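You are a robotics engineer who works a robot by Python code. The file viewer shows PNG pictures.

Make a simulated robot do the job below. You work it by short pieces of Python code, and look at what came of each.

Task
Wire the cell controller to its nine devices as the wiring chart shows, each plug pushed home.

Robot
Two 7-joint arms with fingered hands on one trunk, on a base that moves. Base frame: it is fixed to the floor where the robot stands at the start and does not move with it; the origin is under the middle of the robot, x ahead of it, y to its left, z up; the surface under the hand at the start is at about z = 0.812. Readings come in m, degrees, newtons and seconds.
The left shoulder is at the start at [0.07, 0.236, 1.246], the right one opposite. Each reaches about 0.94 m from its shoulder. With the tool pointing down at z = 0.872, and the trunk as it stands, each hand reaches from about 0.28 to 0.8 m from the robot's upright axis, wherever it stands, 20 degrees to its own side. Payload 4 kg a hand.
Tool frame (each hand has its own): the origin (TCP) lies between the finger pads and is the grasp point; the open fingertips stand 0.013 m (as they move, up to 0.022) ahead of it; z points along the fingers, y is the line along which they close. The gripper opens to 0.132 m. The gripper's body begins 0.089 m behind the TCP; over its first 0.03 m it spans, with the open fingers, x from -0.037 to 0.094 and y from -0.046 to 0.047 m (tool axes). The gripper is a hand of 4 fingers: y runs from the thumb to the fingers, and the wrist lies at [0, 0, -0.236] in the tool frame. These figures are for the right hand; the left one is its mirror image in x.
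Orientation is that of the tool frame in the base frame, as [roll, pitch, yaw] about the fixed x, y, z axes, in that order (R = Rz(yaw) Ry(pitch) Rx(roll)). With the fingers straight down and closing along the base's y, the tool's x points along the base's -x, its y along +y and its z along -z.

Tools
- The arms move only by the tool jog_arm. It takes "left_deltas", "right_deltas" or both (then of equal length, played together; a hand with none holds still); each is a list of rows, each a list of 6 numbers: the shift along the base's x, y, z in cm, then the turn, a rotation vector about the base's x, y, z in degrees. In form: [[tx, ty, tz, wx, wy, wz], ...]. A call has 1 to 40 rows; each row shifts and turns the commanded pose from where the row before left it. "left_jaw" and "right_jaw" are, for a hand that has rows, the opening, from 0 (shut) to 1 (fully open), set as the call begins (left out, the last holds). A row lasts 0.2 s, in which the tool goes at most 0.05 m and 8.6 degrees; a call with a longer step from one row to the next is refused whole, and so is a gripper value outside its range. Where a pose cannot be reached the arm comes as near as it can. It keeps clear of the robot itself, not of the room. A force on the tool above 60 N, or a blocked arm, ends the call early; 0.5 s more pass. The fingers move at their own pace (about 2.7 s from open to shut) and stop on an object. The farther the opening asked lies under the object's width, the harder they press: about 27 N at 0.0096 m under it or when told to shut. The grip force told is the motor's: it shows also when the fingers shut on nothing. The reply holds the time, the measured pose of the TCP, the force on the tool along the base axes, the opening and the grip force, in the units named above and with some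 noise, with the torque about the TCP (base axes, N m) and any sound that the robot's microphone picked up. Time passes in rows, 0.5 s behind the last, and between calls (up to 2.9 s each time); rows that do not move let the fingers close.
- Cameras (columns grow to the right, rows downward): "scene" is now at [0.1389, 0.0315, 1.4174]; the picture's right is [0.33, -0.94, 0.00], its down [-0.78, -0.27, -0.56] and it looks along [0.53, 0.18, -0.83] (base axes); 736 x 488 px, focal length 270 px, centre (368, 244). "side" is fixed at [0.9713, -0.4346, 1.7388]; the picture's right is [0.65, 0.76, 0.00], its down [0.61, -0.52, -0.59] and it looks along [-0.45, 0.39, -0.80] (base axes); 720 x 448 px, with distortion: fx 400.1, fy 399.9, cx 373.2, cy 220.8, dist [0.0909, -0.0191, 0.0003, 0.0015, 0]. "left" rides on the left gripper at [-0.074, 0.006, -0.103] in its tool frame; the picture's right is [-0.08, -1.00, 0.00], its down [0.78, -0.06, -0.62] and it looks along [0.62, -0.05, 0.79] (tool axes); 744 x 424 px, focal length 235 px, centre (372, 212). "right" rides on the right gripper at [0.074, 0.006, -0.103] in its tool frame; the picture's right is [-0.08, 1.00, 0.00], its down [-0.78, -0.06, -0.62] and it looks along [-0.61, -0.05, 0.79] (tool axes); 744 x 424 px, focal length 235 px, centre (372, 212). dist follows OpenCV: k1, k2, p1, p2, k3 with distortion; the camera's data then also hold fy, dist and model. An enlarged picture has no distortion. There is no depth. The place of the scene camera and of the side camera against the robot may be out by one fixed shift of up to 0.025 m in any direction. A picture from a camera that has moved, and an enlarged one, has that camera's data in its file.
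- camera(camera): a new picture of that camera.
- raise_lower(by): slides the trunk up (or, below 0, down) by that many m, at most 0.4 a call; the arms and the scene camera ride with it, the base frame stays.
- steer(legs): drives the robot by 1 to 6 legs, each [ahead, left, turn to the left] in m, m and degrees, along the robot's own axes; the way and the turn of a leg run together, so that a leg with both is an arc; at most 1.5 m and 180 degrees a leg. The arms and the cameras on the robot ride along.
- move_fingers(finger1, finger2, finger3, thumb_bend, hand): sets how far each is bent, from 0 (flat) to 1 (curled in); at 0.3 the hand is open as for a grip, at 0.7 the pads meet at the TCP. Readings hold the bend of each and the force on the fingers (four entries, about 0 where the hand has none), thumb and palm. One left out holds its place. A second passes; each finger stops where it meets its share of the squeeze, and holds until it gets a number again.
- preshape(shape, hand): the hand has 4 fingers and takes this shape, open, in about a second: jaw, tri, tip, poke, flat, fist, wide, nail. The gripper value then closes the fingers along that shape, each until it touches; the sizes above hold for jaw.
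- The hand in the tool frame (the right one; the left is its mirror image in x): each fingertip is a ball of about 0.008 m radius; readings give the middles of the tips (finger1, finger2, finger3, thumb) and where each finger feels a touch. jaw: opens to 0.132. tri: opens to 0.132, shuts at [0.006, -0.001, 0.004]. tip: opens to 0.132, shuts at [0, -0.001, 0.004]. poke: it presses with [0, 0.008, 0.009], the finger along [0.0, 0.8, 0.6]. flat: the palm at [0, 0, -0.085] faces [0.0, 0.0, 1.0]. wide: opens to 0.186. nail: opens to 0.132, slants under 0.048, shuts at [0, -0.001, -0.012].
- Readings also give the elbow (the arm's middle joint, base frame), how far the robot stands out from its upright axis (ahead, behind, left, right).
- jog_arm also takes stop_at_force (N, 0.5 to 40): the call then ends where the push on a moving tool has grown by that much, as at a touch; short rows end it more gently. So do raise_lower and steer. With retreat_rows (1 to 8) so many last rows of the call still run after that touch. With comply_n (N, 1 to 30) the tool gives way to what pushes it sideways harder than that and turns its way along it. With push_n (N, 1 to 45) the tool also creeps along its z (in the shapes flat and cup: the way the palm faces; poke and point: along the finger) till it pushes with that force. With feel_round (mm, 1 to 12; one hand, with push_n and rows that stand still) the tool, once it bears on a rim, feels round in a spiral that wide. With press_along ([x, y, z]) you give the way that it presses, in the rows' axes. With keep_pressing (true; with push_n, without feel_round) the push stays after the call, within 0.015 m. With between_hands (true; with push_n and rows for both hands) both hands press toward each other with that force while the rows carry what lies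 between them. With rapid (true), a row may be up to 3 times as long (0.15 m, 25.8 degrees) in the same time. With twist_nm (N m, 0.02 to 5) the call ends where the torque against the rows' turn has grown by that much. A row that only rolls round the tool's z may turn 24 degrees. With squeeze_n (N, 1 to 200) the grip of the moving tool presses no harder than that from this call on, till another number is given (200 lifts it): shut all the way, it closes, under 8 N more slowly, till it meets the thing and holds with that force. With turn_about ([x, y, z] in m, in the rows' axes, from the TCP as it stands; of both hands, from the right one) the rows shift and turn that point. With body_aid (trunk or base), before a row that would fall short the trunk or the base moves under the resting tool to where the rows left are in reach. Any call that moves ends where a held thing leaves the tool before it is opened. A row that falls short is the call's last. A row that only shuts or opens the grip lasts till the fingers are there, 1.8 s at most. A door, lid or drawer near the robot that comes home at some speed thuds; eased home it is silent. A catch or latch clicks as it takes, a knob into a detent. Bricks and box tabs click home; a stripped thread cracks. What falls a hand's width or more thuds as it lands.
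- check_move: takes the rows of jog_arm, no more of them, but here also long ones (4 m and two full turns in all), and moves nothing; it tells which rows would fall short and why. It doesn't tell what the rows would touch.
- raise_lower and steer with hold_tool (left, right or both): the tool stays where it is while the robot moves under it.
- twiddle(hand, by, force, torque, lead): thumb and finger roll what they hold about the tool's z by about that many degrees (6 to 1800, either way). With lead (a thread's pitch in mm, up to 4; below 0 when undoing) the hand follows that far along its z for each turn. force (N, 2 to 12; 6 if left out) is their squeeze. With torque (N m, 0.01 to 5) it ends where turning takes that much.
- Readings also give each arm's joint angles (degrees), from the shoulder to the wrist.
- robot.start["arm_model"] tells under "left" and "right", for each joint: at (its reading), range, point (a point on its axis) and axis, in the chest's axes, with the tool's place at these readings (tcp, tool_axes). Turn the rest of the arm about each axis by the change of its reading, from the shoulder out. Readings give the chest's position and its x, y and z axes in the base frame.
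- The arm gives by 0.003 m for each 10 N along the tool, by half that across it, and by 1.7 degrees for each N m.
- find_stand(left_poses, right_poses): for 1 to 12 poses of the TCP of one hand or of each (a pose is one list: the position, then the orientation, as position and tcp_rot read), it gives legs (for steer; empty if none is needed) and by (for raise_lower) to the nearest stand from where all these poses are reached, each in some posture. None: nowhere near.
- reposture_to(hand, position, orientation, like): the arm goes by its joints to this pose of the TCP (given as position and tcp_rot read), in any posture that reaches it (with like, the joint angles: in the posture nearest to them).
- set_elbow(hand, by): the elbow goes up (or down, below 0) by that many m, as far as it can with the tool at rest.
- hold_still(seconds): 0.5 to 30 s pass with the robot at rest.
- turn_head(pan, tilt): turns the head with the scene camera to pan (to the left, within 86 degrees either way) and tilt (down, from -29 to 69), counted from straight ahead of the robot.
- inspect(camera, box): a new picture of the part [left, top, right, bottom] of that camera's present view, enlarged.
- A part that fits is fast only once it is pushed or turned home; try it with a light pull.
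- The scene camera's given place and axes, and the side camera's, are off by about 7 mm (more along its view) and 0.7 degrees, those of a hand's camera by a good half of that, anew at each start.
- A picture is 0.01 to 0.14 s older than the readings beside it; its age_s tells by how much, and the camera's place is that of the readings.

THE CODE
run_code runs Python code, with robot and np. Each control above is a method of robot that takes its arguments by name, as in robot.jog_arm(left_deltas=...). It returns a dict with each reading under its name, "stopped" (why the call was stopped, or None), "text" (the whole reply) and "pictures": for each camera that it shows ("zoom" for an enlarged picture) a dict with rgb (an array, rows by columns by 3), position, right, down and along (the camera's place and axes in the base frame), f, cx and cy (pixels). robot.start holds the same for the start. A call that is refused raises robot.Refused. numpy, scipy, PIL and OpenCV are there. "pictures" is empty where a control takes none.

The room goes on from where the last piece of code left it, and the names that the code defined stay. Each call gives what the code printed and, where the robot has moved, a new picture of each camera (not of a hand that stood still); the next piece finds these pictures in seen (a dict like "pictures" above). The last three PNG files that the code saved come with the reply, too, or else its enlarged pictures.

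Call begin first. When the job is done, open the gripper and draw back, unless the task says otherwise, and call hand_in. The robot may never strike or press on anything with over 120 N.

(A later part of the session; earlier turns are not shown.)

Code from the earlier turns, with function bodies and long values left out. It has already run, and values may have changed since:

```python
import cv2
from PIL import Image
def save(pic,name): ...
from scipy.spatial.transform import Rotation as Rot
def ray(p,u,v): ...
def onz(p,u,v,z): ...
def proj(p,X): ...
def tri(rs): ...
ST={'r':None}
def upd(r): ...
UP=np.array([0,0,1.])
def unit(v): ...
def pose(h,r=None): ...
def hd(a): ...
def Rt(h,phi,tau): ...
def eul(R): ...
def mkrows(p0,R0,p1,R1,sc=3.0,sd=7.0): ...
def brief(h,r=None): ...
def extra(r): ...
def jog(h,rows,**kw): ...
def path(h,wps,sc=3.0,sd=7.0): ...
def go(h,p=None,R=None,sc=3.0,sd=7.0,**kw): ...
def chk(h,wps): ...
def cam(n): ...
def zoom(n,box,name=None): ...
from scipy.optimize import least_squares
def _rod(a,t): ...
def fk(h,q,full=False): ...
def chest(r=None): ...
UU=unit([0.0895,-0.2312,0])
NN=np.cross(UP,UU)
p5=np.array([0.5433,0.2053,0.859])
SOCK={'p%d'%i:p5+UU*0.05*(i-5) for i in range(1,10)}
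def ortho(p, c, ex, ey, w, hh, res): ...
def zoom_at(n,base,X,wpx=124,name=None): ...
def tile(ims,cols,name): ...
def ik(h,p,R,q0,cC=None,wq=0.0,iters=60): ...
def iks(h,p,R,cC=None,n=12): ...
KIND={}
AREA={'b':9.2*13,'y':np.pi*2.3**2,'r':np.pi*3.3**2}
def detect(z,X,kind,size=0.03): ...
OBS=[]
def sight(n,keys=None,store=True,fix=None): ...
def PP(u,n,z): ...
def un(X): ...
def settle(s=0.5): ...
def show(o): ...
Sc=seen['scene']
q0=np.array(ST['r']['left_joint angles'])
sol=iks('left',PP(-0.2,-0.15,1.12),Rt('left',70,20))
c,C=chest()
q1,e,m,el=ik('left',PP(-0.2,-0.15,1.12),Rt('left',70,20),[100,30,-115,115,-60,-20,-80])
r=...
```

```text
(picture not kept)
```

```python
keys=list(SOCK); cams=['left','right','scene']
def unpack(x):
    cal={n:x[7*i:7*i+7] for i,n in enumerate(cams)}; pts={k:x[21+3*j:24+3*j] for j,k in enumerate(keys)}; return cal,pts
def resid(x,verbose=False):
    cal,pts=unpack(x); out=[]
    for o in OBS:
        c=cal[o['cam']]; R=o['R']@Rot.from_rotvec(c[3:6]).as_matrix(); p=o['pos']+o['R']@c[:3]; e=[]
        for k,xy in o['xy'].items():
            d=R.T@(pts[k]-p); e+=list((d[:2]/d[2]*(1+c[6])-xy)*d[2]**2/np.linalg.norm(d)*1000)
        if verbose: print(o['cam'],len(e)//2,np.round(np.sqrt(np.mean(np.square(e))),2),np.round(np.abs(e).max(),2))
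        out+=e
    for n in cams: out+=list(cal[n][:3]*20)+list(cal[n][3:6]*10)+[cal[n][6]*30]
    return np.array(out)
x0=np.r_[np.zeros(21),np.concatenate([SOCK[k] for k in keys])]
sol=least_squares(resid,x0,loss='soft_l1',f_scale=0.3,x_scale=0.001); resid(sol.x,True)
CAL,pts=unpack(sol.x)
for n in cams: print(n,CAL[n][:3]*1000,np.degrees(CAL[n][3:6]),CAL[n][6])
for k in keys: print(k,un(pts[k]))
```

```text
left 10 0.23 0.47
right 14 0.4 1.06
right 16 0.57 1.2
right 14 0.31 0.71
right 16 0.46 1.18
right 12 0.29 0.49
right 12 0.27 0.96
right 16 0.52 1.13
left 14 0.67 1.28
left 15 0.5 1.08
left 16 0.33 0.67
left 10 0.51 1.03
left 13 0.8 1.49
left 9 0.28 0.64
left 13 0.47 1.14
left 13 0.54 0.91
scene 12 0.09 0.21
left [-4.5988  3.1905 -0.6664] [ 0.2698  0.085  -0.3191] 0.004017200339956279
right [-3.1861  2.0504  3.7898] [0.4878 0.3518 0.275 ] -0.017378010746078608
scene [ -2.9871   7.2563 -10.8834] [-0.0948 -0.0394  0.248 ] -0.003600977909702479
p1 [-0.2031 -0.0012  0.8586]
p2 [-0.1534 -0.001   0.8582]
p3 [-0.1035 -0.0007  0.8581]
p4 [-0.0534 -0.0005  0.8579]
p5 [-0.0033 -0.0002  0.8578]
p6 [0.0469 0.0001 0.8573]
p7 [0.0971 0.0004 0.857 ]
p8 [0.1474 0.0007 0.8568]
p9 [0.1978 0.0011 0.8564]
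d1 [-0.2275 -0.1621  0.8488]
d2 [-0.171  -0.162   0.8491]
d3 [-0.1149 -0.1618  0.849 ]
d4 [-0.0588 -0.1616  0.8491]
d5 [-0.0026 -0.1614  0.849 ]
d6 [ 0.0534 -0.1612  0.8487]
d7 [ 0.1098 -0.1614  0.8485]
d8 [ 0.166  -0.1608  0.8479]
d9 [ 0.222  -0.1611  0.8489]
at 110 s; pictures: none, as the robot has not moved
```

```python
NP=10
def panel(y):
    o=np.array([y[0],y[1],0]); u=hd(y[2]); n=np.cross(UP,u); d={}
    for i in range(1,10):
        d['p%d'%i]=o+u*y[3]*(i-5)+UP*y[4]; d['d%d'%i]=o+u*(y[5]*(i-5)+y[6])+n*y[7]+UP*y[8]
    return d
def camxy(c,d):
    xy=d[...,:2]/d[...,2:3]; r2=(xy**2).sum(-1,keepdims=True)
    return xy*(1+c[6]+c[9]*r2)+c[7:9]
def resid2(x,verbose=False,pr=(0.5,0.1)):
    pts=panel(x[:9]); cal={n:x[9+NP*i:9+NP*i+NP] for i,n in enumerate(cams)}; vs=x[9+3*NP:].reshape(-1,6); out=[]
    for o,v in zip(OBS,vs):
        c=cal[o['cam']]; R=Rot.from_rotvec(v[3:]).as_matrix()@o['R']@Rot.from_rotvec(c[3:6]).as_matrix(); p=o['pos']+o['R']@c[:3]+v[:3]
        X=np.array([pts[k] for k in o['xy']]); xy=np.array(list(o['xy'].values())); d=(X-p)@R
        e=((camxy(c,d)-xy)*(d[:,2]**2/np.linalg.norm(d,axis=1))[:,None]*1000).ravel()
        if verbose: print(o['cam'],len(e)//2,np.round(np.sqrt(np.mean(np.square(e))),2),np.round(np.abs(e).max(),2),(v[:3]*1000).round(1),np.degrees(v[3:]).round(2))
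        out+=list(e/0.1)+list(v[:3]*1000/pr[0])+list(np.degrees(v[3:])/pr[1])
    for n in cams: out+=list(cal[n][:3]/0.006)+list(cal[n][3:6]/0.01)+[cal[n][6]/0.02]+list(cal[n][7:9]/0.01)+[cal[n][9]/0.02]
    return np.array(out)
x0=np.r_[p5[0],p5[1],-68.8,0.05,0.858,0.056,0,-0.161,0.849,np.zeros(3*NP+6*len(OBS))]
sol=least_squares(resid2,x0,loss='soft_l1',f_scale=2,x_scale='jac'); resid2(sol.x,True)
print(sol.x[:9])
CAL={n:sol.x[9+NP*i:9+NP*i+NP] for i,n in enumerate(cams)}
for n in cams: print(n,CAL[n][:3]*1000,np.degrees(CAL[n][3:6]),CAL[n][6:])
```

```text
left 10 0.02 0.06 [-0.2  0.5 -0.1] [0.07 0.04 0.02]
right 14 0.02 0.05 [0.7 0.6 0.4] [ 0.06 -0.08 -0.01]
right 16 0.02 0.05 [-0.4  0.3 -1.7] [ 0.01  0.05 -0.02]
right 14 0.02 0.04 [ 0.  -0.1 -0.4] [-0.01 -0.02  0.04]
right 16 0.11 0.58 [-0.3 -0.3  0.8] [ 0.08  0.02 -0.05]
right 12 0.02 0.04 [-0.1 -0.3  0.2] [-0.   -0.03  0.05]
right 12 0.02 0.04 [ 0.2 -0.4  0.5] [0.04 0.01 0.07]
right 16 0.02 0.05 [0.6 0.8 0.1] [ 0.03  0.02 -0.05]
left 14 0.02 0.06 [0.3 0.5 0.9] [-0.05 -0.03 -0.01]
left 15 0.02 0.06 [ 0.3 -1.1 -0.6] [ 0.03 -0.01 -0.03]
left 16 0.03 0.07 [-0.3 -0.1 -0.9] [ 0.03 -0.02 -0.01]
left 10 0.11 0.39 [ 0.5 -0.4  0.4] [ 0.04 -0.01  0.03]
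left 13 0.02 0.06 [-1.   0.1 -0.2] [0.01 0.03 0.05]
left 9 0.02 0.05 [ 0.2  0.  -0.4] [-0.02  0.05 -0.02]
left 13 0.02 0.05 [-0.2 -1.   0.7] [-0.01  0.04 -0.02]
left 13 0.02 0.04 [-0.3  0.5 -0.3] [0.03 0.02 0.03]
scene 12 0.03 0.05 [-0.1  0.  -0. ] [ 0.    0.01 -0.  ]
[  0.5419   0.2083 -68.6257   0.05     0.8575   0.056   -0.      -0.1611   0.8485]
left [-5.4057  1.5843  0.5431] [ 0.0209  0.2097 -0.2805] [ 0.     -0.0001 -0.0006  0.    ]
right [-2.3476  0.5827 -0.2883] [0.1939 0.1784 0.1668] [0.0009 0.0001 0.0009 0.    ]
scene [-3.5121 10.3378 -3.7753] [-0.2032  0.0181  0.1597] [-0.0101  0.0006  0.0054  0.0037]
at 110 s; pictures: none, as the robot has not moved
```

```python
def resid3(x):
    y=x.copy()
    for i in range(3): y[9+NP*i+6:9+NP*i+10]=0
    return np.r_[resid2(y),(x-y)[9:9+3*NP]*100]
sol=least_squares(resid3,sol.x,loss='soft_l1',f_scale=2,x_scale='jac'); print(sol.x[:9])
CAL={n:sol.x[9+NP*i:9+NP*i+6].copy() for i,n in enumerate(cams)}
for n in cams: print(n,CAL[n][:3]*1000,np.degrees(CAL[n][3:6]))
SOCK=panel(sol.x[:9]); p5=SOCK['p5'].copy(); UU=hd(sol.x[2]); NN=np.cross(UP,UU); PHI=sol.x[2]+90
def fix(n,p):
    q=dict(p)
    if n not in CAL: return q
    R0=np.stack([p['right'],p['down'],p['along']],1); U,_,V=np.linalg.svd(R0); R0=U@V
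    R=R0@Rot.from_rotvec(CAL[n][3:6]).as_matrix()
    q['position']=np.array(p['position'])+R0@CAL[n][:3]; q['right'],q['down'],q['along']=R.T; return q
def camf(n): return fix(n,cam(n))
def zf(n,B,X,wpx=124,name=None): return fix(n,zoom_at(n,B,X,wpx,name))
ZT=0.812
r=go('left',PP(-0.27,-0.05,1.0),Rt('left',PHI,38))
r=go('left',PP(-0.36,-0.06,0.92),Rt('left',PHI,38)); settle(); brief('left')
B1=camf('left')
im,xs,ys=ortho(B1,PP(-0.38,-0.05,ZT+0.006),UU,-NN,0.5,0.4,0.0005); Image.fromarray(im).save('a.png')
```

```text
[  0.5419   0.2082 -68.6328   0.05     0.8575   0.056   -0.      -0.1611   0.8485]
left [-5.3616  1.6872  0.5311] [ 0.0078  0.2069 -0.274 ]
right [-2.3555  0.4713 -0.0165] [0.2198 0.1758 0.174 ]
scene [ -4.1394  10.4291 -12.0821] [0.1035 0.0293 0.1631]
   >> left joints allow a turn about the tool's z of: [50.0, -320.0]
   >> left joints allow a turn about the tool's z of: [30.0, -360.0]
left t 114.5 p [0.3571, 0.5219, 0.9206] rot [179.9, 37.9, -158.8] F [-1.1, -0.2, 0.4] w 0.1319 g 0.1 q [91.2, 59.3, -124.7, 99.7, -24.1, -26.9, -150.5]
at 115 s; pictures: scene, left, side, a.png
```

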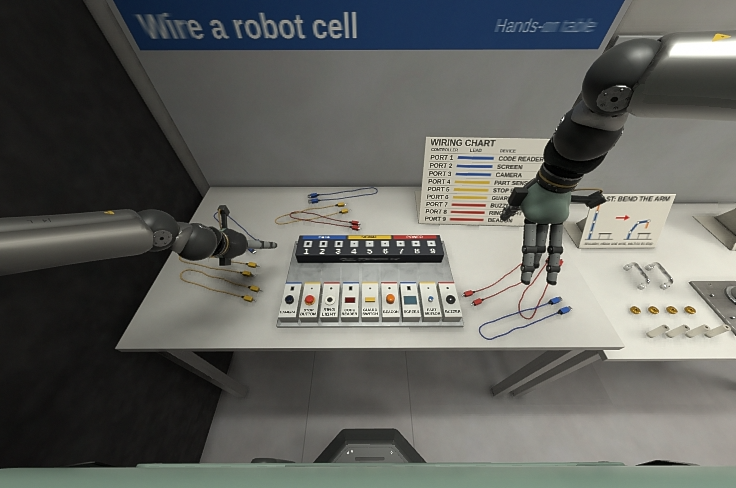

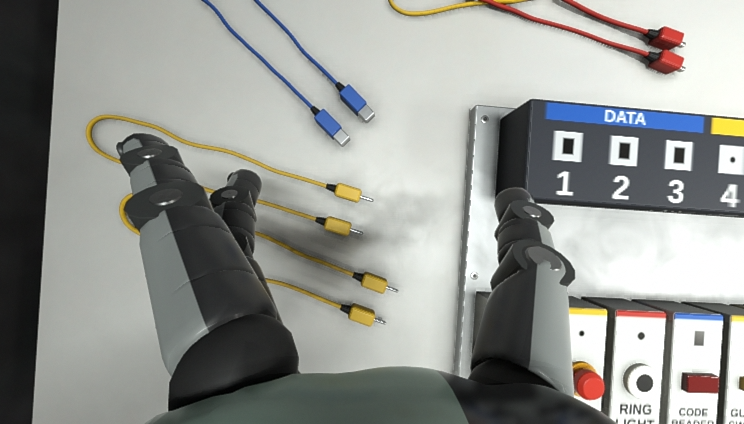

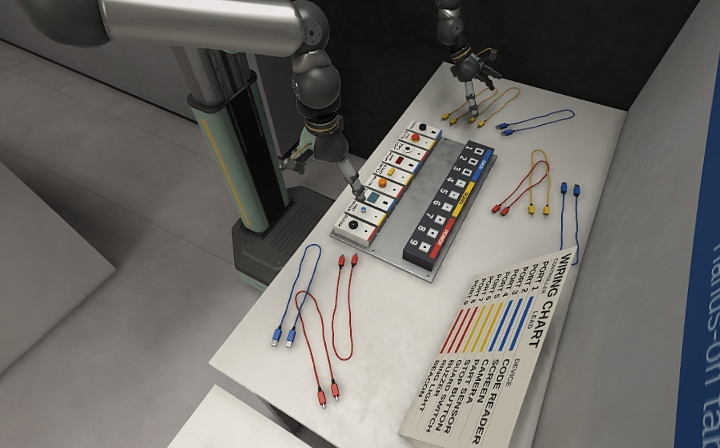

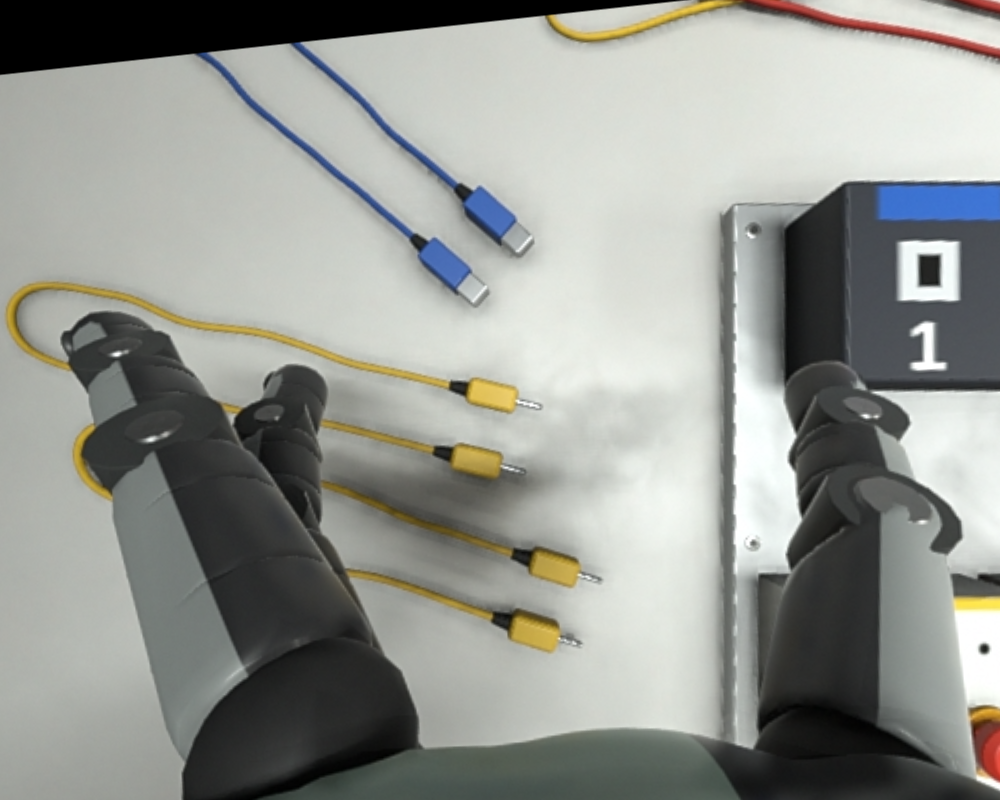

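```python
def oun(px,py,c=(-0.38,-0.05),w=1000,h=800,res=0.0005): return PP(c[0]+(px-w/2)*res,c[1]-(py-h/2)*res,ZT+0.006)
Xb=oun(445,265); Xy=oun(492,396)
zb1=zf('left',B1,Xb); zy1=zf('left',B1,Xy)
r=go('left',PP(-0.40,-0.12,0.88),Rt('left',PHI,75)); settle(); brief('left')
B2=camf('left'); zb2=zf('left',B2,Xb); zy2=zf('left',B2,Xy)
tile([zb1['rgb'],zy1['rgb'],zb2['rgb'],zy2['rgb']],2,'a.png')
print(un(B2['position']),un(Xb),un(Xy))
```

```text
>> left hand out of reach, approached as far as the arm can: row 4 (row 4: joint 3, 7 at its end (1 is at the shoulder); short by 0.009 m and 4.0 degrees) | left joints allow a turn about the tool's z of: [0.0, -360.0]
left t 116.3 p [0.317, 0.5309, 0.896] rot [-179.9, 58.8, -158.6] F [-0.2, -0.5, -0.5] w 0.1319 g 0.0 q [83.8, 60.8, -145.4, 102.1, 31.2, -36.8, -173.8]  
[-0.3934 -0.1433  1.0121] [-0.4075  0.0175  0.818 ] [-0.384 -0.048  0.818]
at 116 s; pictures: scene, left, side, a.png
```

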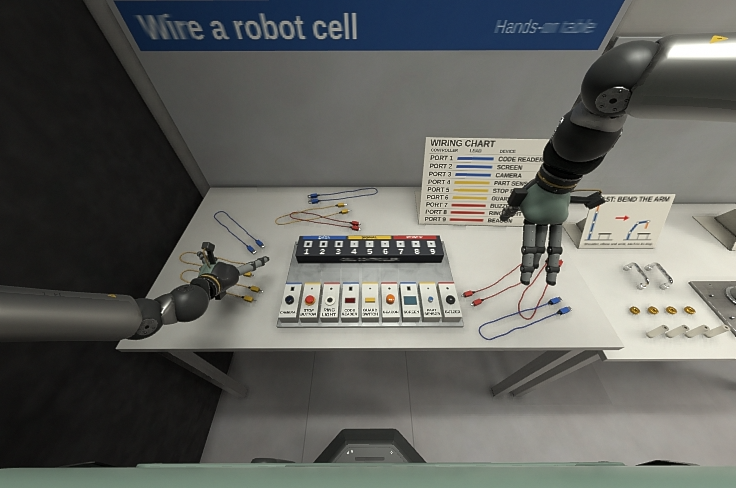

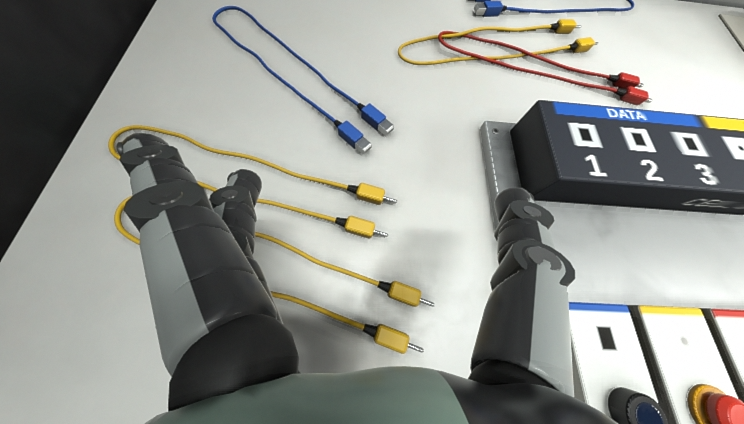

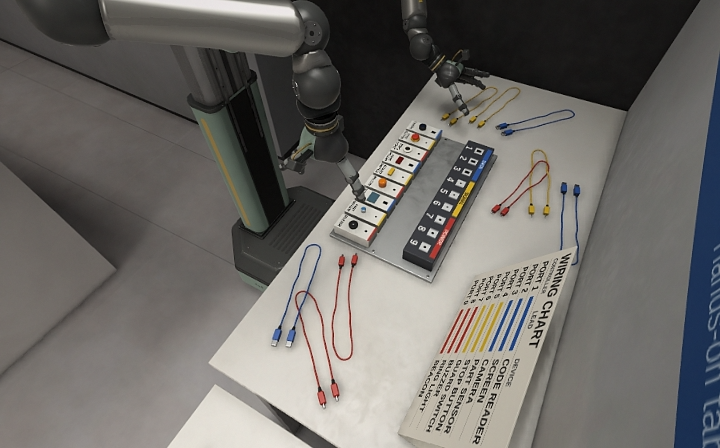

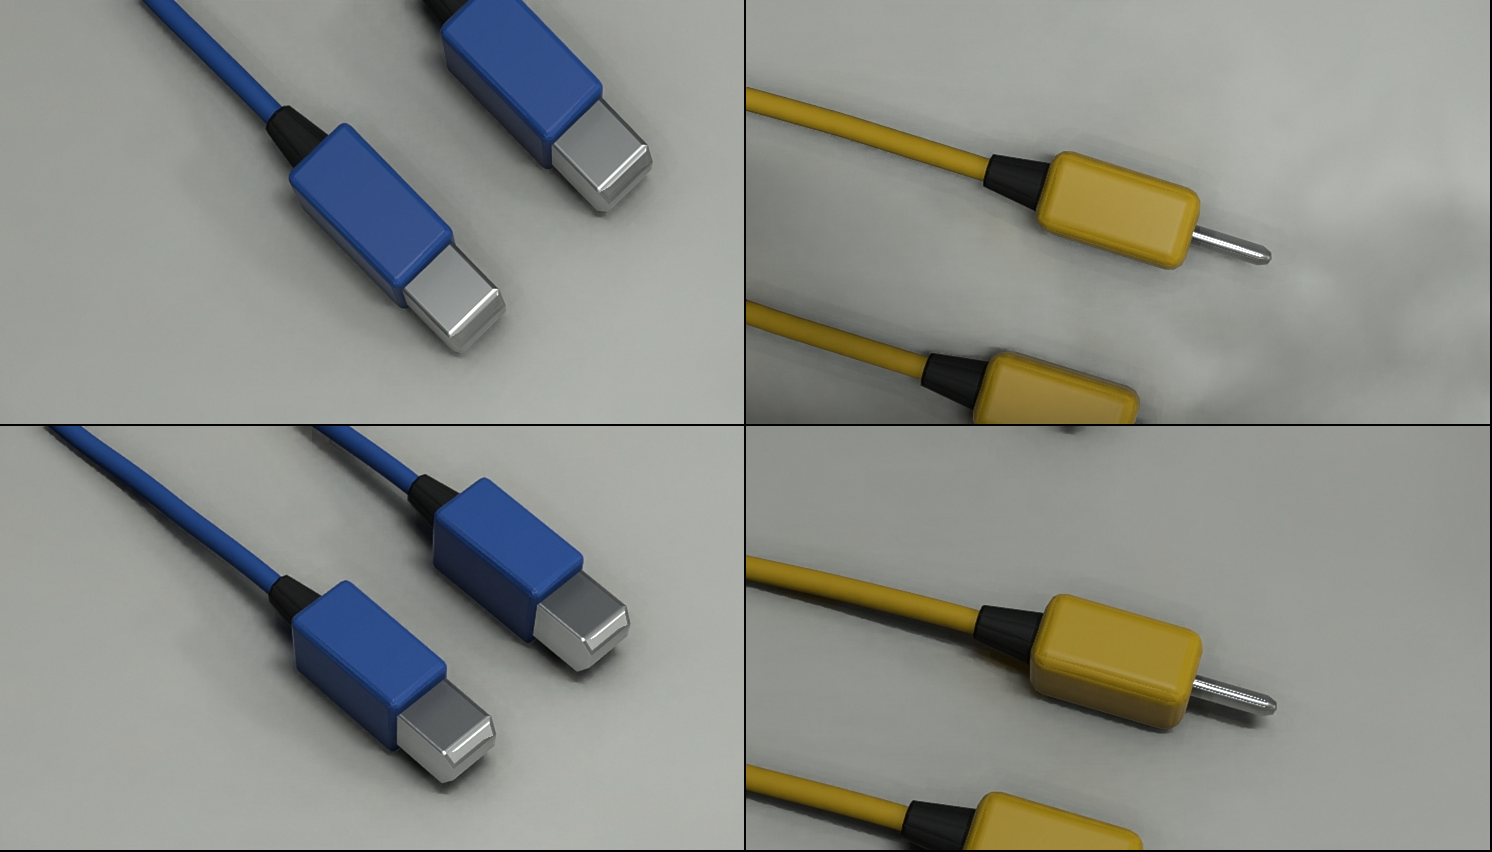

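```python
def T2(a,pa,b,pb):
    X,e=tri([ray(a,*pa),ray(b,*pb)]); print(un(X)*1000,np.round(e[0]*1000,2)); return X
print('yellow'); t=T2(zy1,(525,257),zy2,(530,281)); b=T2(zy1,(241,171),zy2,(232,195)); f=T2(zy1,(447,233),zy2,(447,258)); print(np.linalg.norm(t-b),np.linalg.norm(t-f))
print('blue'); cs=[T2(zb1,a,zb2,b) for a,b in [((345,124),(346,156)),((291,178),(294,191)),((399,285),(393,281)),((451,234),(445,240)),((403,303),(393,323))]]
print([round(np.linalg.norm(cs[i]-cs[j])*1000,1) for i,j in [(0,1),(1,2),(2,3),(3,0),(2,4)]])
ns=[T2(zb1,a,zb2,b) for a,b in [((406,289),(399,285)),((450,246),(444,253)),((452,335),(444,327)),((497,290),(489,292)),((462,348),(447,354)),((505,306),(494,319))]]
print([round(np.linalg.norm(ns[i]-ns[j])*1000,1) for i,j in [(0,1),(0,2),(2,3)]])
for z,X,a in [(zy1,(t+b)/2,unit(t-b))]:
    a=unit(a*[1,1,0]); im,xs,ys=ortho(z,X*[1,1,0]+UP*0.822,a,-np.cross(UP,a),0.06,0.03,0.00005); save({'rgb':im},'a.png')
r=go('left',PP(-0.36,-0.1,0.98),Rt('left',PHI+10,30)); brief('left')
```

```text
yellow
[-358.0995  -53.0807  808.1805] 0.27
[-406.3371  -41.9958  808.9088] 0.42
[-371.4624  -49.9182  807.8524] 0.33
0.049500223436985784 0.013735937991702815
blue
[-413.2098   33.2512  813.2508] 0.4
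[-421.0575   22.8826  815.4072] 0.27
[-402.9666    7.6163  813.3238] 0.14
[-394.8064   16.4089  814.0464] 0.27
[-403.3736    8.3017  800.8306] 0.58
[np.float64(13.2), np.float64(23.8), np.float64(12.0), np.float64(25.0), np.float64(12.5)]
[-401.8776    7.1815  812.937 ] 0.09
[-394.9162   14.9136  812.5458] 0.35
[-393.9126    0.603   811.4118] 0.18
[-386.8012    8.7104  811.1293] 0.36
[-392.9733    0.7474  803.4385] 0.06
[-385.5788    8.0688  804.6279] 0.5
[np.float64(10.4), np.float64(10.4), np.float64(10.8)]
   >> left joints allow a turn about the tool's z of: [50.0, -310.0]
left t 117.7 p [0.3167, 0.5065, 0.9808] rot [-179.9, 29.9, -148.4] F [0.1, 0.9, 0.1] w 0.1319 g 0.1 q [98.9, 61.1, -118.7, 108.4, -50.4, -26.6, -128.9]
at 118 s; pictures: scene, left, side, a.png
```

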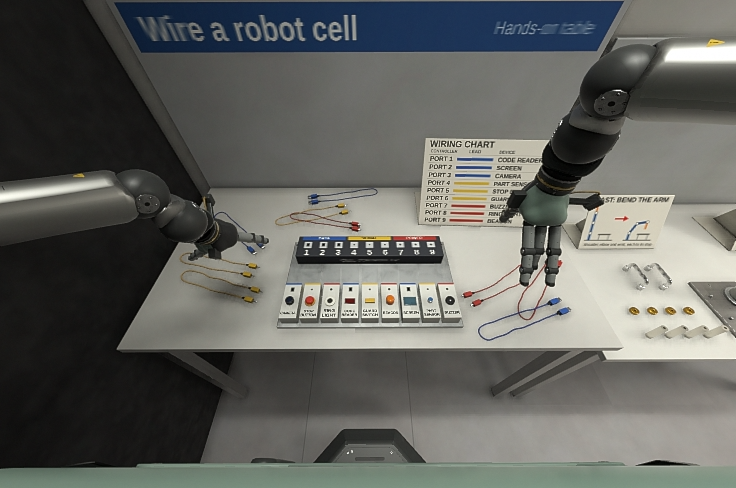

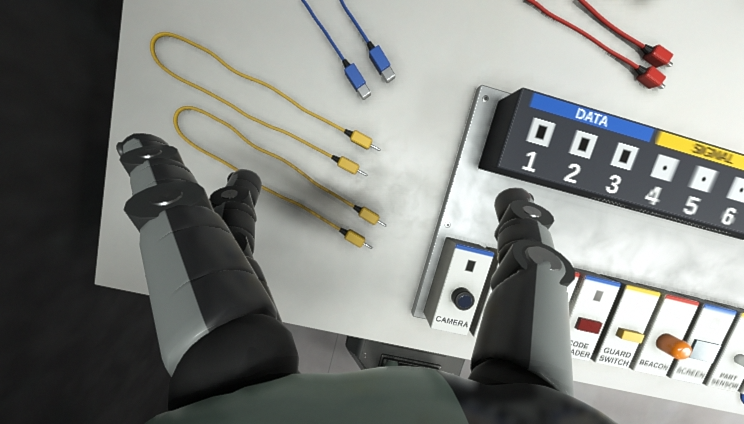

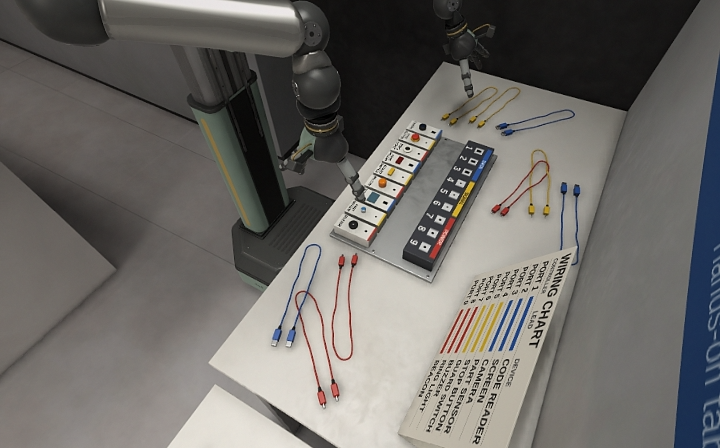

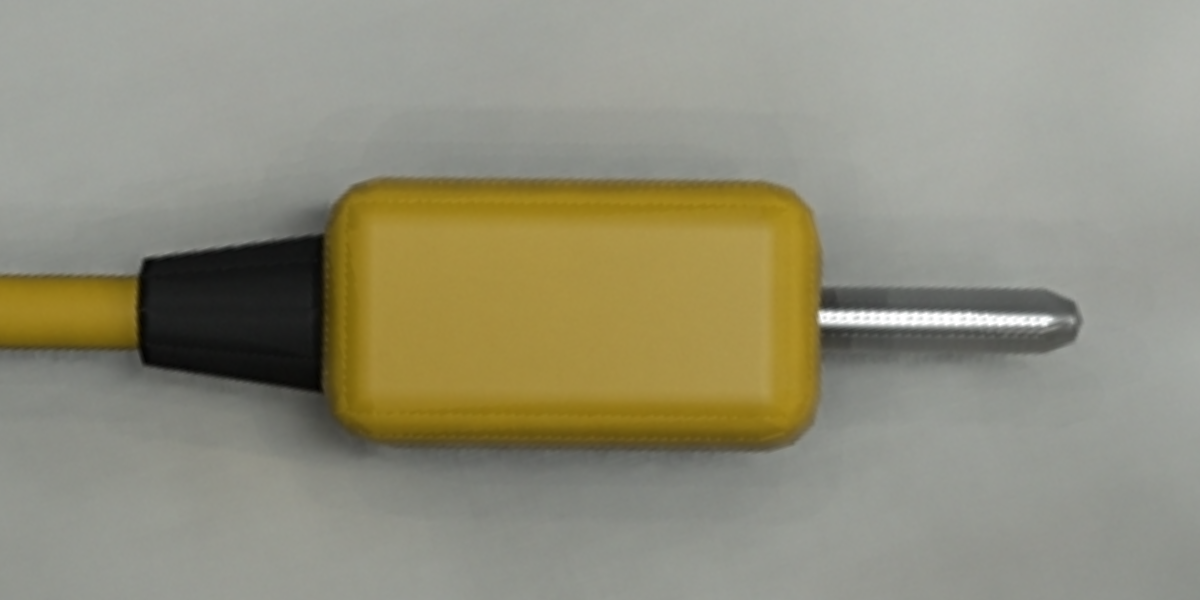

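```python
from scipy.spatial import ConvexHull
DIM={'y':dict(L=0.026,W=0.014,H=0.014,r=0.0028,pin=0.014),'r':dict(L=0.026,W=0.014,H=0.014,r=0.0028,pin=0.0095),'b':dict(L=0.026,W=0.014,H=0.014,r=0.001,pin=0.012)}
def cmask(rgb,k):
    hsv=cv2.cvtColor(cv2.GaussianBlur(rgb,(0,0),1),cv2.COLOR_RGB2HSV).astype(int); H,S_,V=hsv[...,0],hsv[...,1],hsv[...,2]
    if k=='r': m=((H<9)|(H>168))&(S_>95)&(V>35)
    if k=='y': m=(H>14)&(H<33)&(S_>105)&(V>45)
    if k=='b': m=(H>100)&(H<125)&(S_>105)&(V>35)
    return m.astype(np.uint8)
_sph=np.array([[np.cos(a)*np.cos(b),np.sin(a)*np.cos(b),np.sin(b)] for a in np.linspace(0,np.pi/2,4) for b in np.linspace(0,np.pi/2,4)])
def boxpts(d):
    e=np.array([d['L'],d['W'],d['H']])/2-d['r']
    return np.concatenate([(e+_sph*d['r'])*[a,b,c] for a in(1,-1) for b in(1,-1) for c in(1,-1)])
def hull2(p,c,R,d):
    uv=proj(p,c+boxpts(d)@R.T); h=ConvexHull(uv); return uv[h.vertices],h.equations
def contour(p,k,X,op=0.005,allparts=False):
    m=cmask(p['rgb'],k); sc=p['f']/((X-p['position'])@p['along']); kk=max(3,int(op*sc))|1
    mo=cv2.morphologyEx(m,cv2.MORPH_OPEN,cv2.getStructuringElement(cv2.MORPH_ELLIPSE,(kk,kk)))
    n,lab,st,ce=cv2.connectedComponentsWithStats(mo)
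    if n<2: return None,sc,None
    uv=proj(p,X); j=1+np.argmin(np.linalg.norm(ce[1:]-uv,axis=1))
    sel=(lab==j).astype(np.uint8); sel=cv2.dilate(sel,np.ones((kk//3|1,kk//3|1),np.uint8))&m
    cs=max(cv2.findContours(sel,cv2.RETR_EXTERNAL,cv2.CHAIN_APPROX_NONE)[0],key=len)[:,0,:].astype(float)
    H,W=m.shape; ok=(cs[:,0]>1)&(cs[:,0]<W-2)&(cs[:,1]>1)&(cs[:,1]<H-2)
    return cs[ok][::3]+0.5,sc,ce[j]+0.5
def sdist(p,cs,sc,c,R,d):
    _,eq=hull2(p,c,R,d); return ((cs@eq[:,:2].T+eq[:,2]).max(1)+0.5)/sc*1000
def Rz(a): return Rot.from_euler('z',a,degrees=True).as_matrix()
def draw(p,c,R,k,d=None,cs=None,col=(0,255,0)):
    d=d or DIM[k]; im=p['rgb'].copy(); h,_=hull2(p,c,R,d)
    cv2.polylines(im,[((h-0.5)*16).astype(np.int32)],True,col,1,cv2.LINE_AA,4)
    for s in [d['L']/2,d['L']/2+d['pin'],-d['L']/2-0.010]:
        u=proj(p,c+R[:,0]*s)-0.5; cv2.drawMarker(im,(int(round(u[0])),int(round(u[1]))),(255,0,255),cv2.MARKER_CROSS,14,1)
    return im
def fit_flat(zs,k,X,yaw,zc,free=()):
    data=[(p,)+contour(p,k,X) for p in zs]
    X0=onz(data[0][0],*data[0][3],zc)
    def mk(x):
        d=dict(DIM[k]); z=zc
        for i,nm in enumerate(free):
            if nm=='z': z=zc+x[3+i]/1000
            else: d[nm]=d[nm]+x[3+i]/1000
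        return np.array([X0[0]+x[0]/1000,X0[1]+x[1]/1000,z]),Rz(yaw+x[2]),d
    def f(x):
        c,R,d=mk(x); return np.concatenate([sdist(p,cs,sc,c,R,d) for p,cs,sc,_ in data])
    s=least_squares(f,np.zeros(3+len(free)),loss='soft_l1',f_scale=0.3,diff_step=None)
    s=least_squares(f,s.x,loss='cauchy',f_scale=0.15)
    c,R,d=mk(s.x); return c,yaw+s.x[2],d,float(np.median(np.abs(f(s.x))))
def pnpfix(n,verbose=True):
    # world correction (Rw,tw) for the present view of camera n, from the sockets it sees
    o=sight(n,store=False,fix=fix); B=camf(n)
    if len(o)<1: return (lambda p:p),0
    c0=B['position']; D=np.array([unit(o[k]-c0) for k in o]); X=np.array([SOCK[k] for k in o]); dist=np.linalg.norm(X-c0,axis=1)
    def f(x):
        d=D@Rot.from_rotvec(x[3:]/1000).as_matrix().T; v=X-(c0+x[:3]/1000)
        return np.r_[(np.cross(d,v)*1000/0.05).ravel(),x[:3]/1.0,x[3:]/1.5]
    s=least_squares(f,np.zeros(6),loss='soft_l1',f_scale=3); Rw=Rot.from_rotvec(s.x[3:]/1000).as_matrix(); t=s.x[:3]/1000
    if verbose: print('pnp',n,len(o),'shift(u,n,z) mm',np.round([t@UU*1000,t@NN*1000,t[2]*1000],2),'rot',np.degrees(s.x[3:]/1000).round(2))
    def ap(p):
        q=dict(p); q['position']=p['position']+t
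        for a in('right','down','along'): q[a]=Rw@p[a]
        return q
    return ap,len(o)
r=go('left',PP(-0.36,-0.2,1.1),Rt('left',PHI+40,20))
r=go('right',PP(0.3,-0.14,1.05),Rt('right',PHI-30,30))
r=go('right',PP(0.27,-0.12,0.95),Rt('right',PHI-10,38)); settle(); brief('right')
ap,_=pnpfix('right'); B1=ap(camf('right'))
im,xs,ys=ortho(B1,PP(0.38,-0.08,0.81),UU,-NN,0.5,0.45,0.0005); Image.fromarray(im).save('a.png')
```

```text
>> left joints allow a turn about the tool's z of: [90.0, -250.0]
   >> right joints allow a turn about the tool's z of: [250.0, -90.0]
   >> right joints allow a turn about the tool's z of: [310.0, -60.0]
right t 123.9 p [0.529, -0.0861, 0.9503] rot [-179.9, -37.9, 11.3] F [-0.1, -0.1, 0.6] w 0.131 g 0.0 q [94.3, 50.0, -123.6, 115.4, -45.2, -45.5, -115.8]  
pnp right 11 shift(u,n,z) mm [ 0.51 -0.35 -0.27] rot [ 0.08 -0.   -0.06]
at 124 s; pictures: scene, right, left, side, a.png
```

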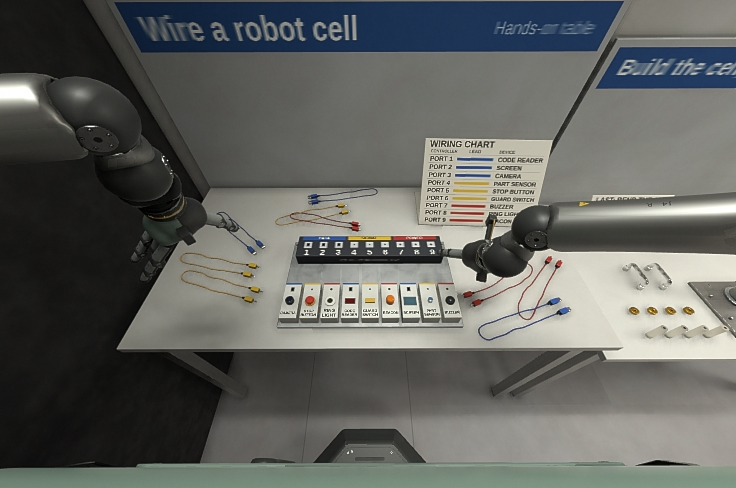

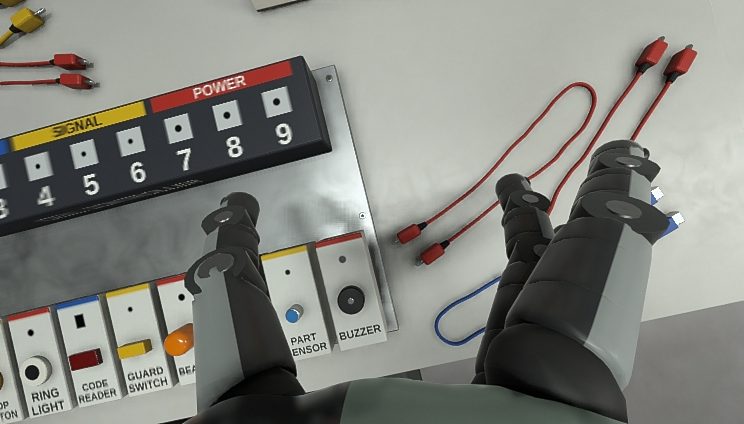

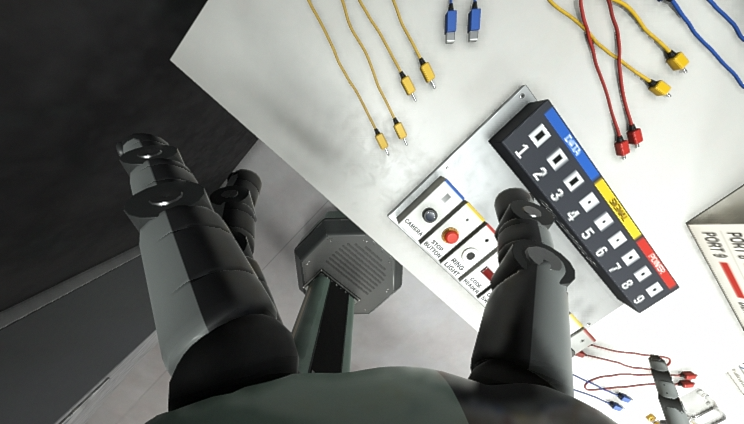

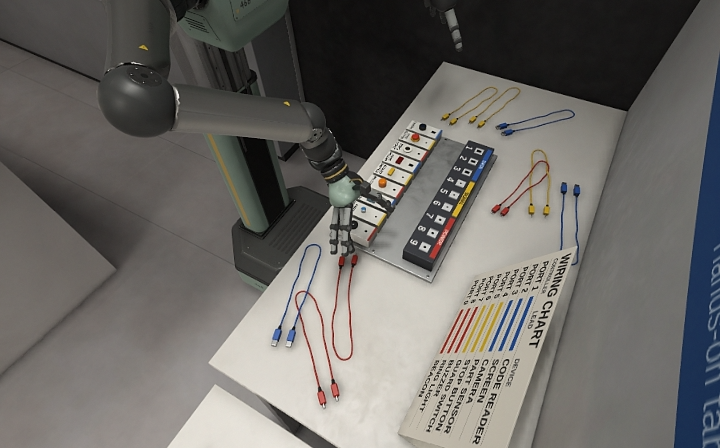

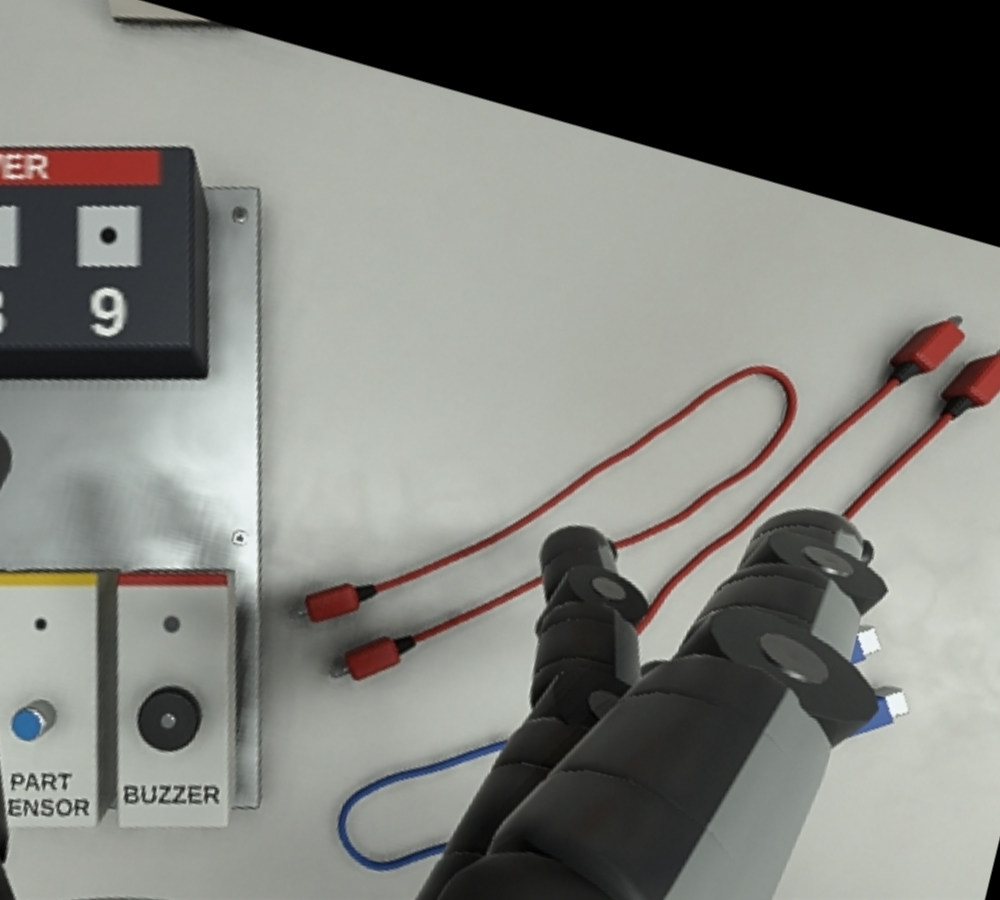

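```python
XA=PP(0.296,-0.156,0.81); XB=PP(0.316,-0.185,0.81)
za=[ap(zf('right',B1,XA))]; zb=[ap(zf('right',B1,XB))]
r=go('right',PP(0.27,-0.19,0.93),Rt('right',PHI-10,55)); settle(); brief('right')
ap,_=pnpfix('right'); B2=ap(camf('right')); za.append(ap(zf('right',B2,XA))); zb.append(ap(zf('right',B2,XB)))
r=go('right',PP(0.31,-0.04,0.93),Rt('right',PHI-20,20)); settle(); brief('right')
ap,_=pnpfix('right'); B3=ap(camf('right')); za.append(ap(zf('right',B3,XA))); zb.append(ap(zf('right',B3,XB)))
ims=[]
for zs,X in [(za,XA),(zb,XB)]:
    c,yaw,d,e=fit_flat(zs,'r',X,PHI-90+200,0.81,free=('z','L','W','H','r')); print(un(c),yaw,d,e)
    ims+=[cv2.resize(draw(p,c,Rz(yaw),'r',d),None,fx=0.66,fy=0.66) for p in zs]
tile(ims,3,'a.png')
r=jog('right',[[0]*6]*12,jaw=0.106); print(r['right_fingertips'])
B=camf('right'); p,R=pose('right')
ims=[]
for xx in [0.0095,0.0325]:
    im,xs,ys=ortho(B,p+R@[xx,0.02,-0.04],R[:,1],-R[:,2],0.22,0.13,0.00025); im=im.copy()
    for y in np.arange(-0.08,0.13,0.02):
        cv2.line(im,(int((y-0.02+0.11)/0.00025),0),(int((y-0.02+0.11)/0.00025),520),(0,160,255),1); cv2.putText(im,'%d'%round(y*1000),(int((y+0.09)/0.00025)+2,12),0,0.45,(255,0,0),1)
    for z in np.arange(-0.1,0.03,0.02):
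        cv2.line(im,(0,int((0.025-z)/0.00025)),(880,int((0.025-z)/0.00025)),(0,160,255),1); cv2.putText(im,'%d'%round(z*1000),(2,int((0.025-z)/0.00025)+12),0,0.45,(255,0,0),1)
    ims.append(im)
tile(ims,1,'b.png')
```

```text
>> right hand out of reach, approached as far as the arm can: row 3 (row 3: joint 3, 7 at its end (1 is at the shoulder); short by 0.008 m and 2.0 degrees) | right joints allow a turn about the tool's z of: [360.0, 0.0]
right t 125.9 p [0.4697, -0.1109, 0.9312] rot [179.9, -53.1, 11.5] F [-0.9, 0.1, -0.7] w 0.131 g 0.0 q [87.1, 51.2, -148.4, 125.1, 33.4, -71.3, -171.1]  
pnp right 11 shift(u,n,z) mm [-0.31  0.53 -1.28] rot [ 0.05  0.02 -0.03]
   >> right joints allow a turn about the tool's z of: [310.0, -50.0]
right t 128.3 p [0.6187, -0.0948, 0.9307] rot [179.9, -19.9, 1.6] F [0.1, 0.2, 0.2] w 0.131 g 0.0 q [75.7, 42.8, -87.5, 80.0, -68.7, -25.4, -127.7]  
pnp right 11 shift(u,n,z) mm [ 0.    0.74 -0.5 ] rot [-0.04 -0.09 -0.07]
[ 0.2964 -0.1563  0.8078] 128.31672487322538 {'L': np.float64(0.024112487836872906), 'W': np.float64(0.01127105995122918), 'H': np.float64(0.01387008892953593), 'r': np.float64(8.531818784449086e-10), 'pin': 0.0095} 0.09860798921470443
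[ 0.3164 -0.1846  0.8074] 134.2480754467541 {'L': np.float64(0.025916831443920246), 'W': np.float64(0.013698642882547385), 'H': np.float64(0.014376766393925723), 'r': np.float64(0.0032262331927455164), 'pin': 0.0095} 0.06743856502528797
   >> left_mean force: [-0.07, -0.11, 0.02] | right_mean force: [0.03, 0.0, -0.02] | right joints allow a turn about the tool's z of: [310.0, -50.0]
[[0.023, 0.1029, -0.0124], [-0.0002, 0.0149, 0.0047], [-0.0227, 0.0996, -0.0092], [0.0008, -0.017, 0.0031]]
at 133 s; pictures: scene, right, side, a.png, b.png
```

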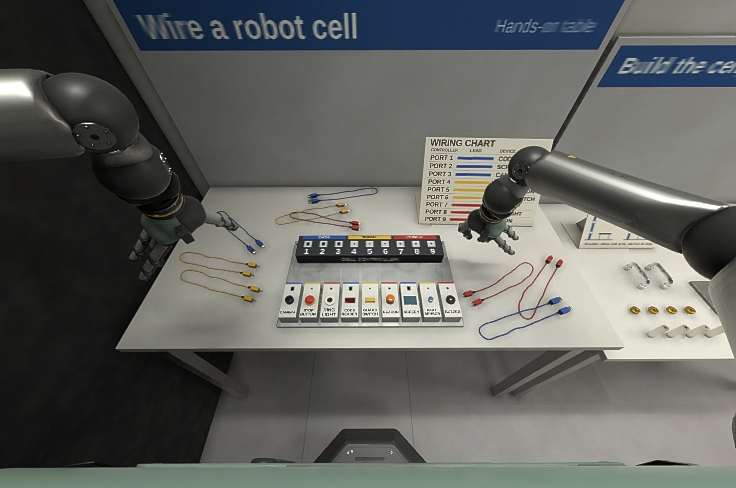

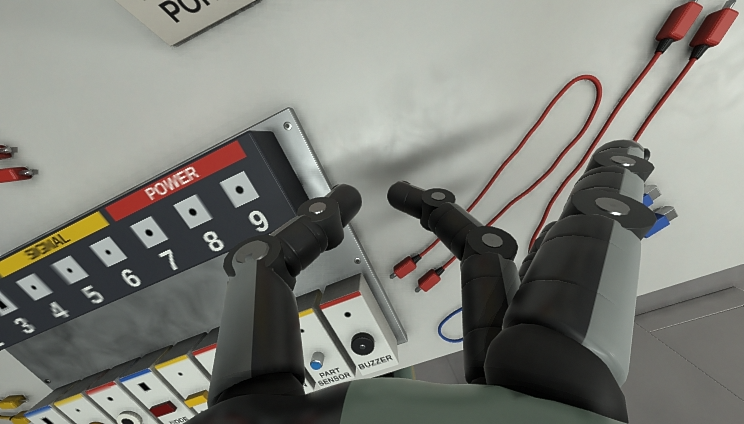

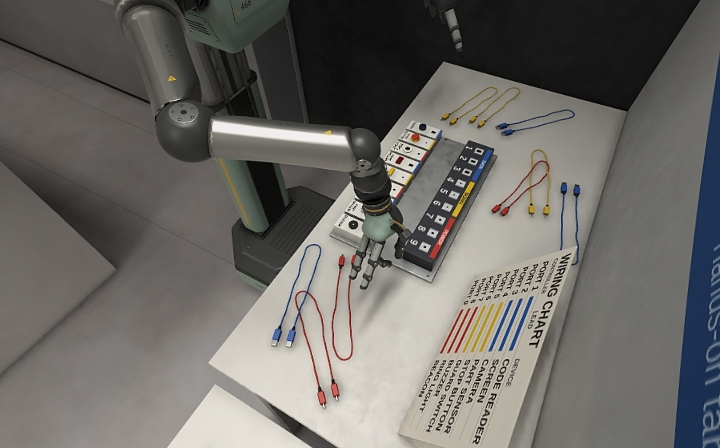

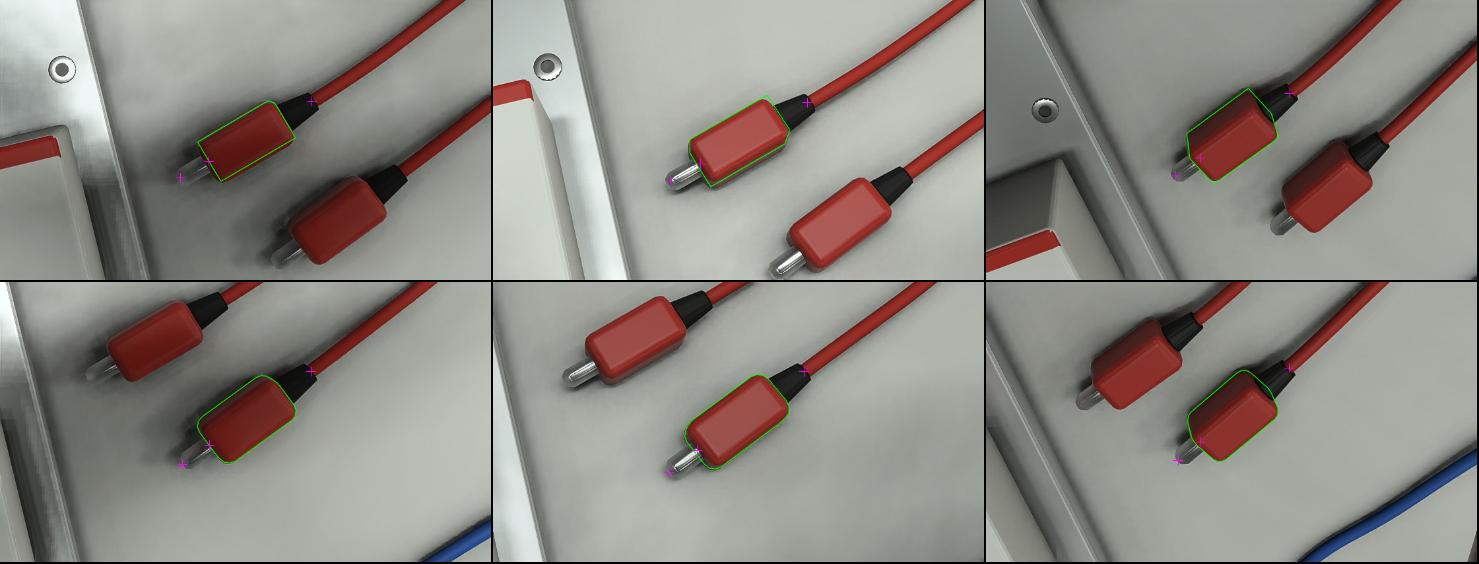

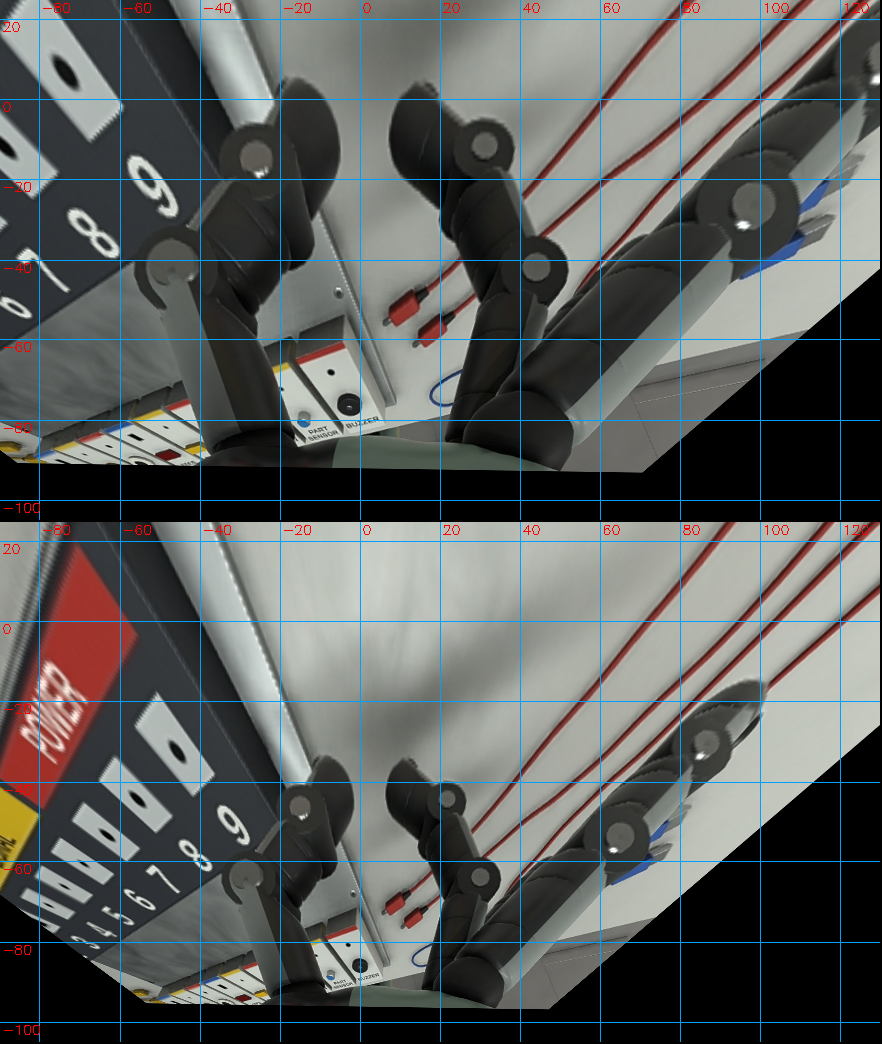

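```python
for k in 'yr': DIM[k]['r']=0.003
DIM['r']['pin']=0.010
ZT=0.8003; ZC=ZT+0.007
cA,yA,_,e=fit_flat(za,'r',XA,128,ZC); print(un(cA),yA,e)
cB,yB,_,e=fit_flat(zb,'r',XB,134,ZC); print(un(cB),yB,e)
a=hd((yA+yB)/2); lat=np.cross(UP,a)   # lat = left of plug direction
print('gap',(cB-cA)@lat,(cB-cA)@a)
mid=cB-lat*((cB-cA)@lat)/2
Rs=Rt('right',(yA+yB)/2-90,0)
chk('right',[(mid+UP*0.1,Rs),(mid+UP*0.01,Rs),(mid+lat*0.03+UP*0.01,Rs)])
r=go('right',mid+UP*0.1,Rs,jaw=0.015); r=go('right',mid+UP*0.03,Rs); settle(); brief('right'); print(ST['r']['right_fingertips'])
```

```text
[ 0.2963 -0.1567  0.8073] 128.66835072149695 0.16200650358806734
[ 0.3164 -0.1846  0.8073] 134.7306107486514 0.15061642093674443
gap 0.03315677513661257 -0.009147968013875232
every row is in reach
right fingertips at the last pose, as now bent (base frame): [[0.561, -0.224, 0.829], [0.486, -0.174, 0.812], [0.525, -0.252, 0.826], [0.465, -0.15, 0.814]]
   >> right joints allow a turn about the tool's z of: [330.0, -20.0]
   >> right joints allow a turn about the tool's z of: [340.0, -10.0]
right t 136.4 p [0.4991, -0.1433, 0.8385] rot [-180.0, 0.2, 41.6] F [-0.5, -0.5, -0.4] w 0.0 g 27.0 q [77.8, 45.5, -106.8, 84.4, -63.8, -6.0, -161.5]  
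[[0.0232, 0.0776, 0.0037], [0.0006, 0.0043, 0.0045], [-0.0229, 0.0775, 0.0035], [-0.0001, -0.0074, 0.0029]]
at 136 s; pictures: scene, right, side
```

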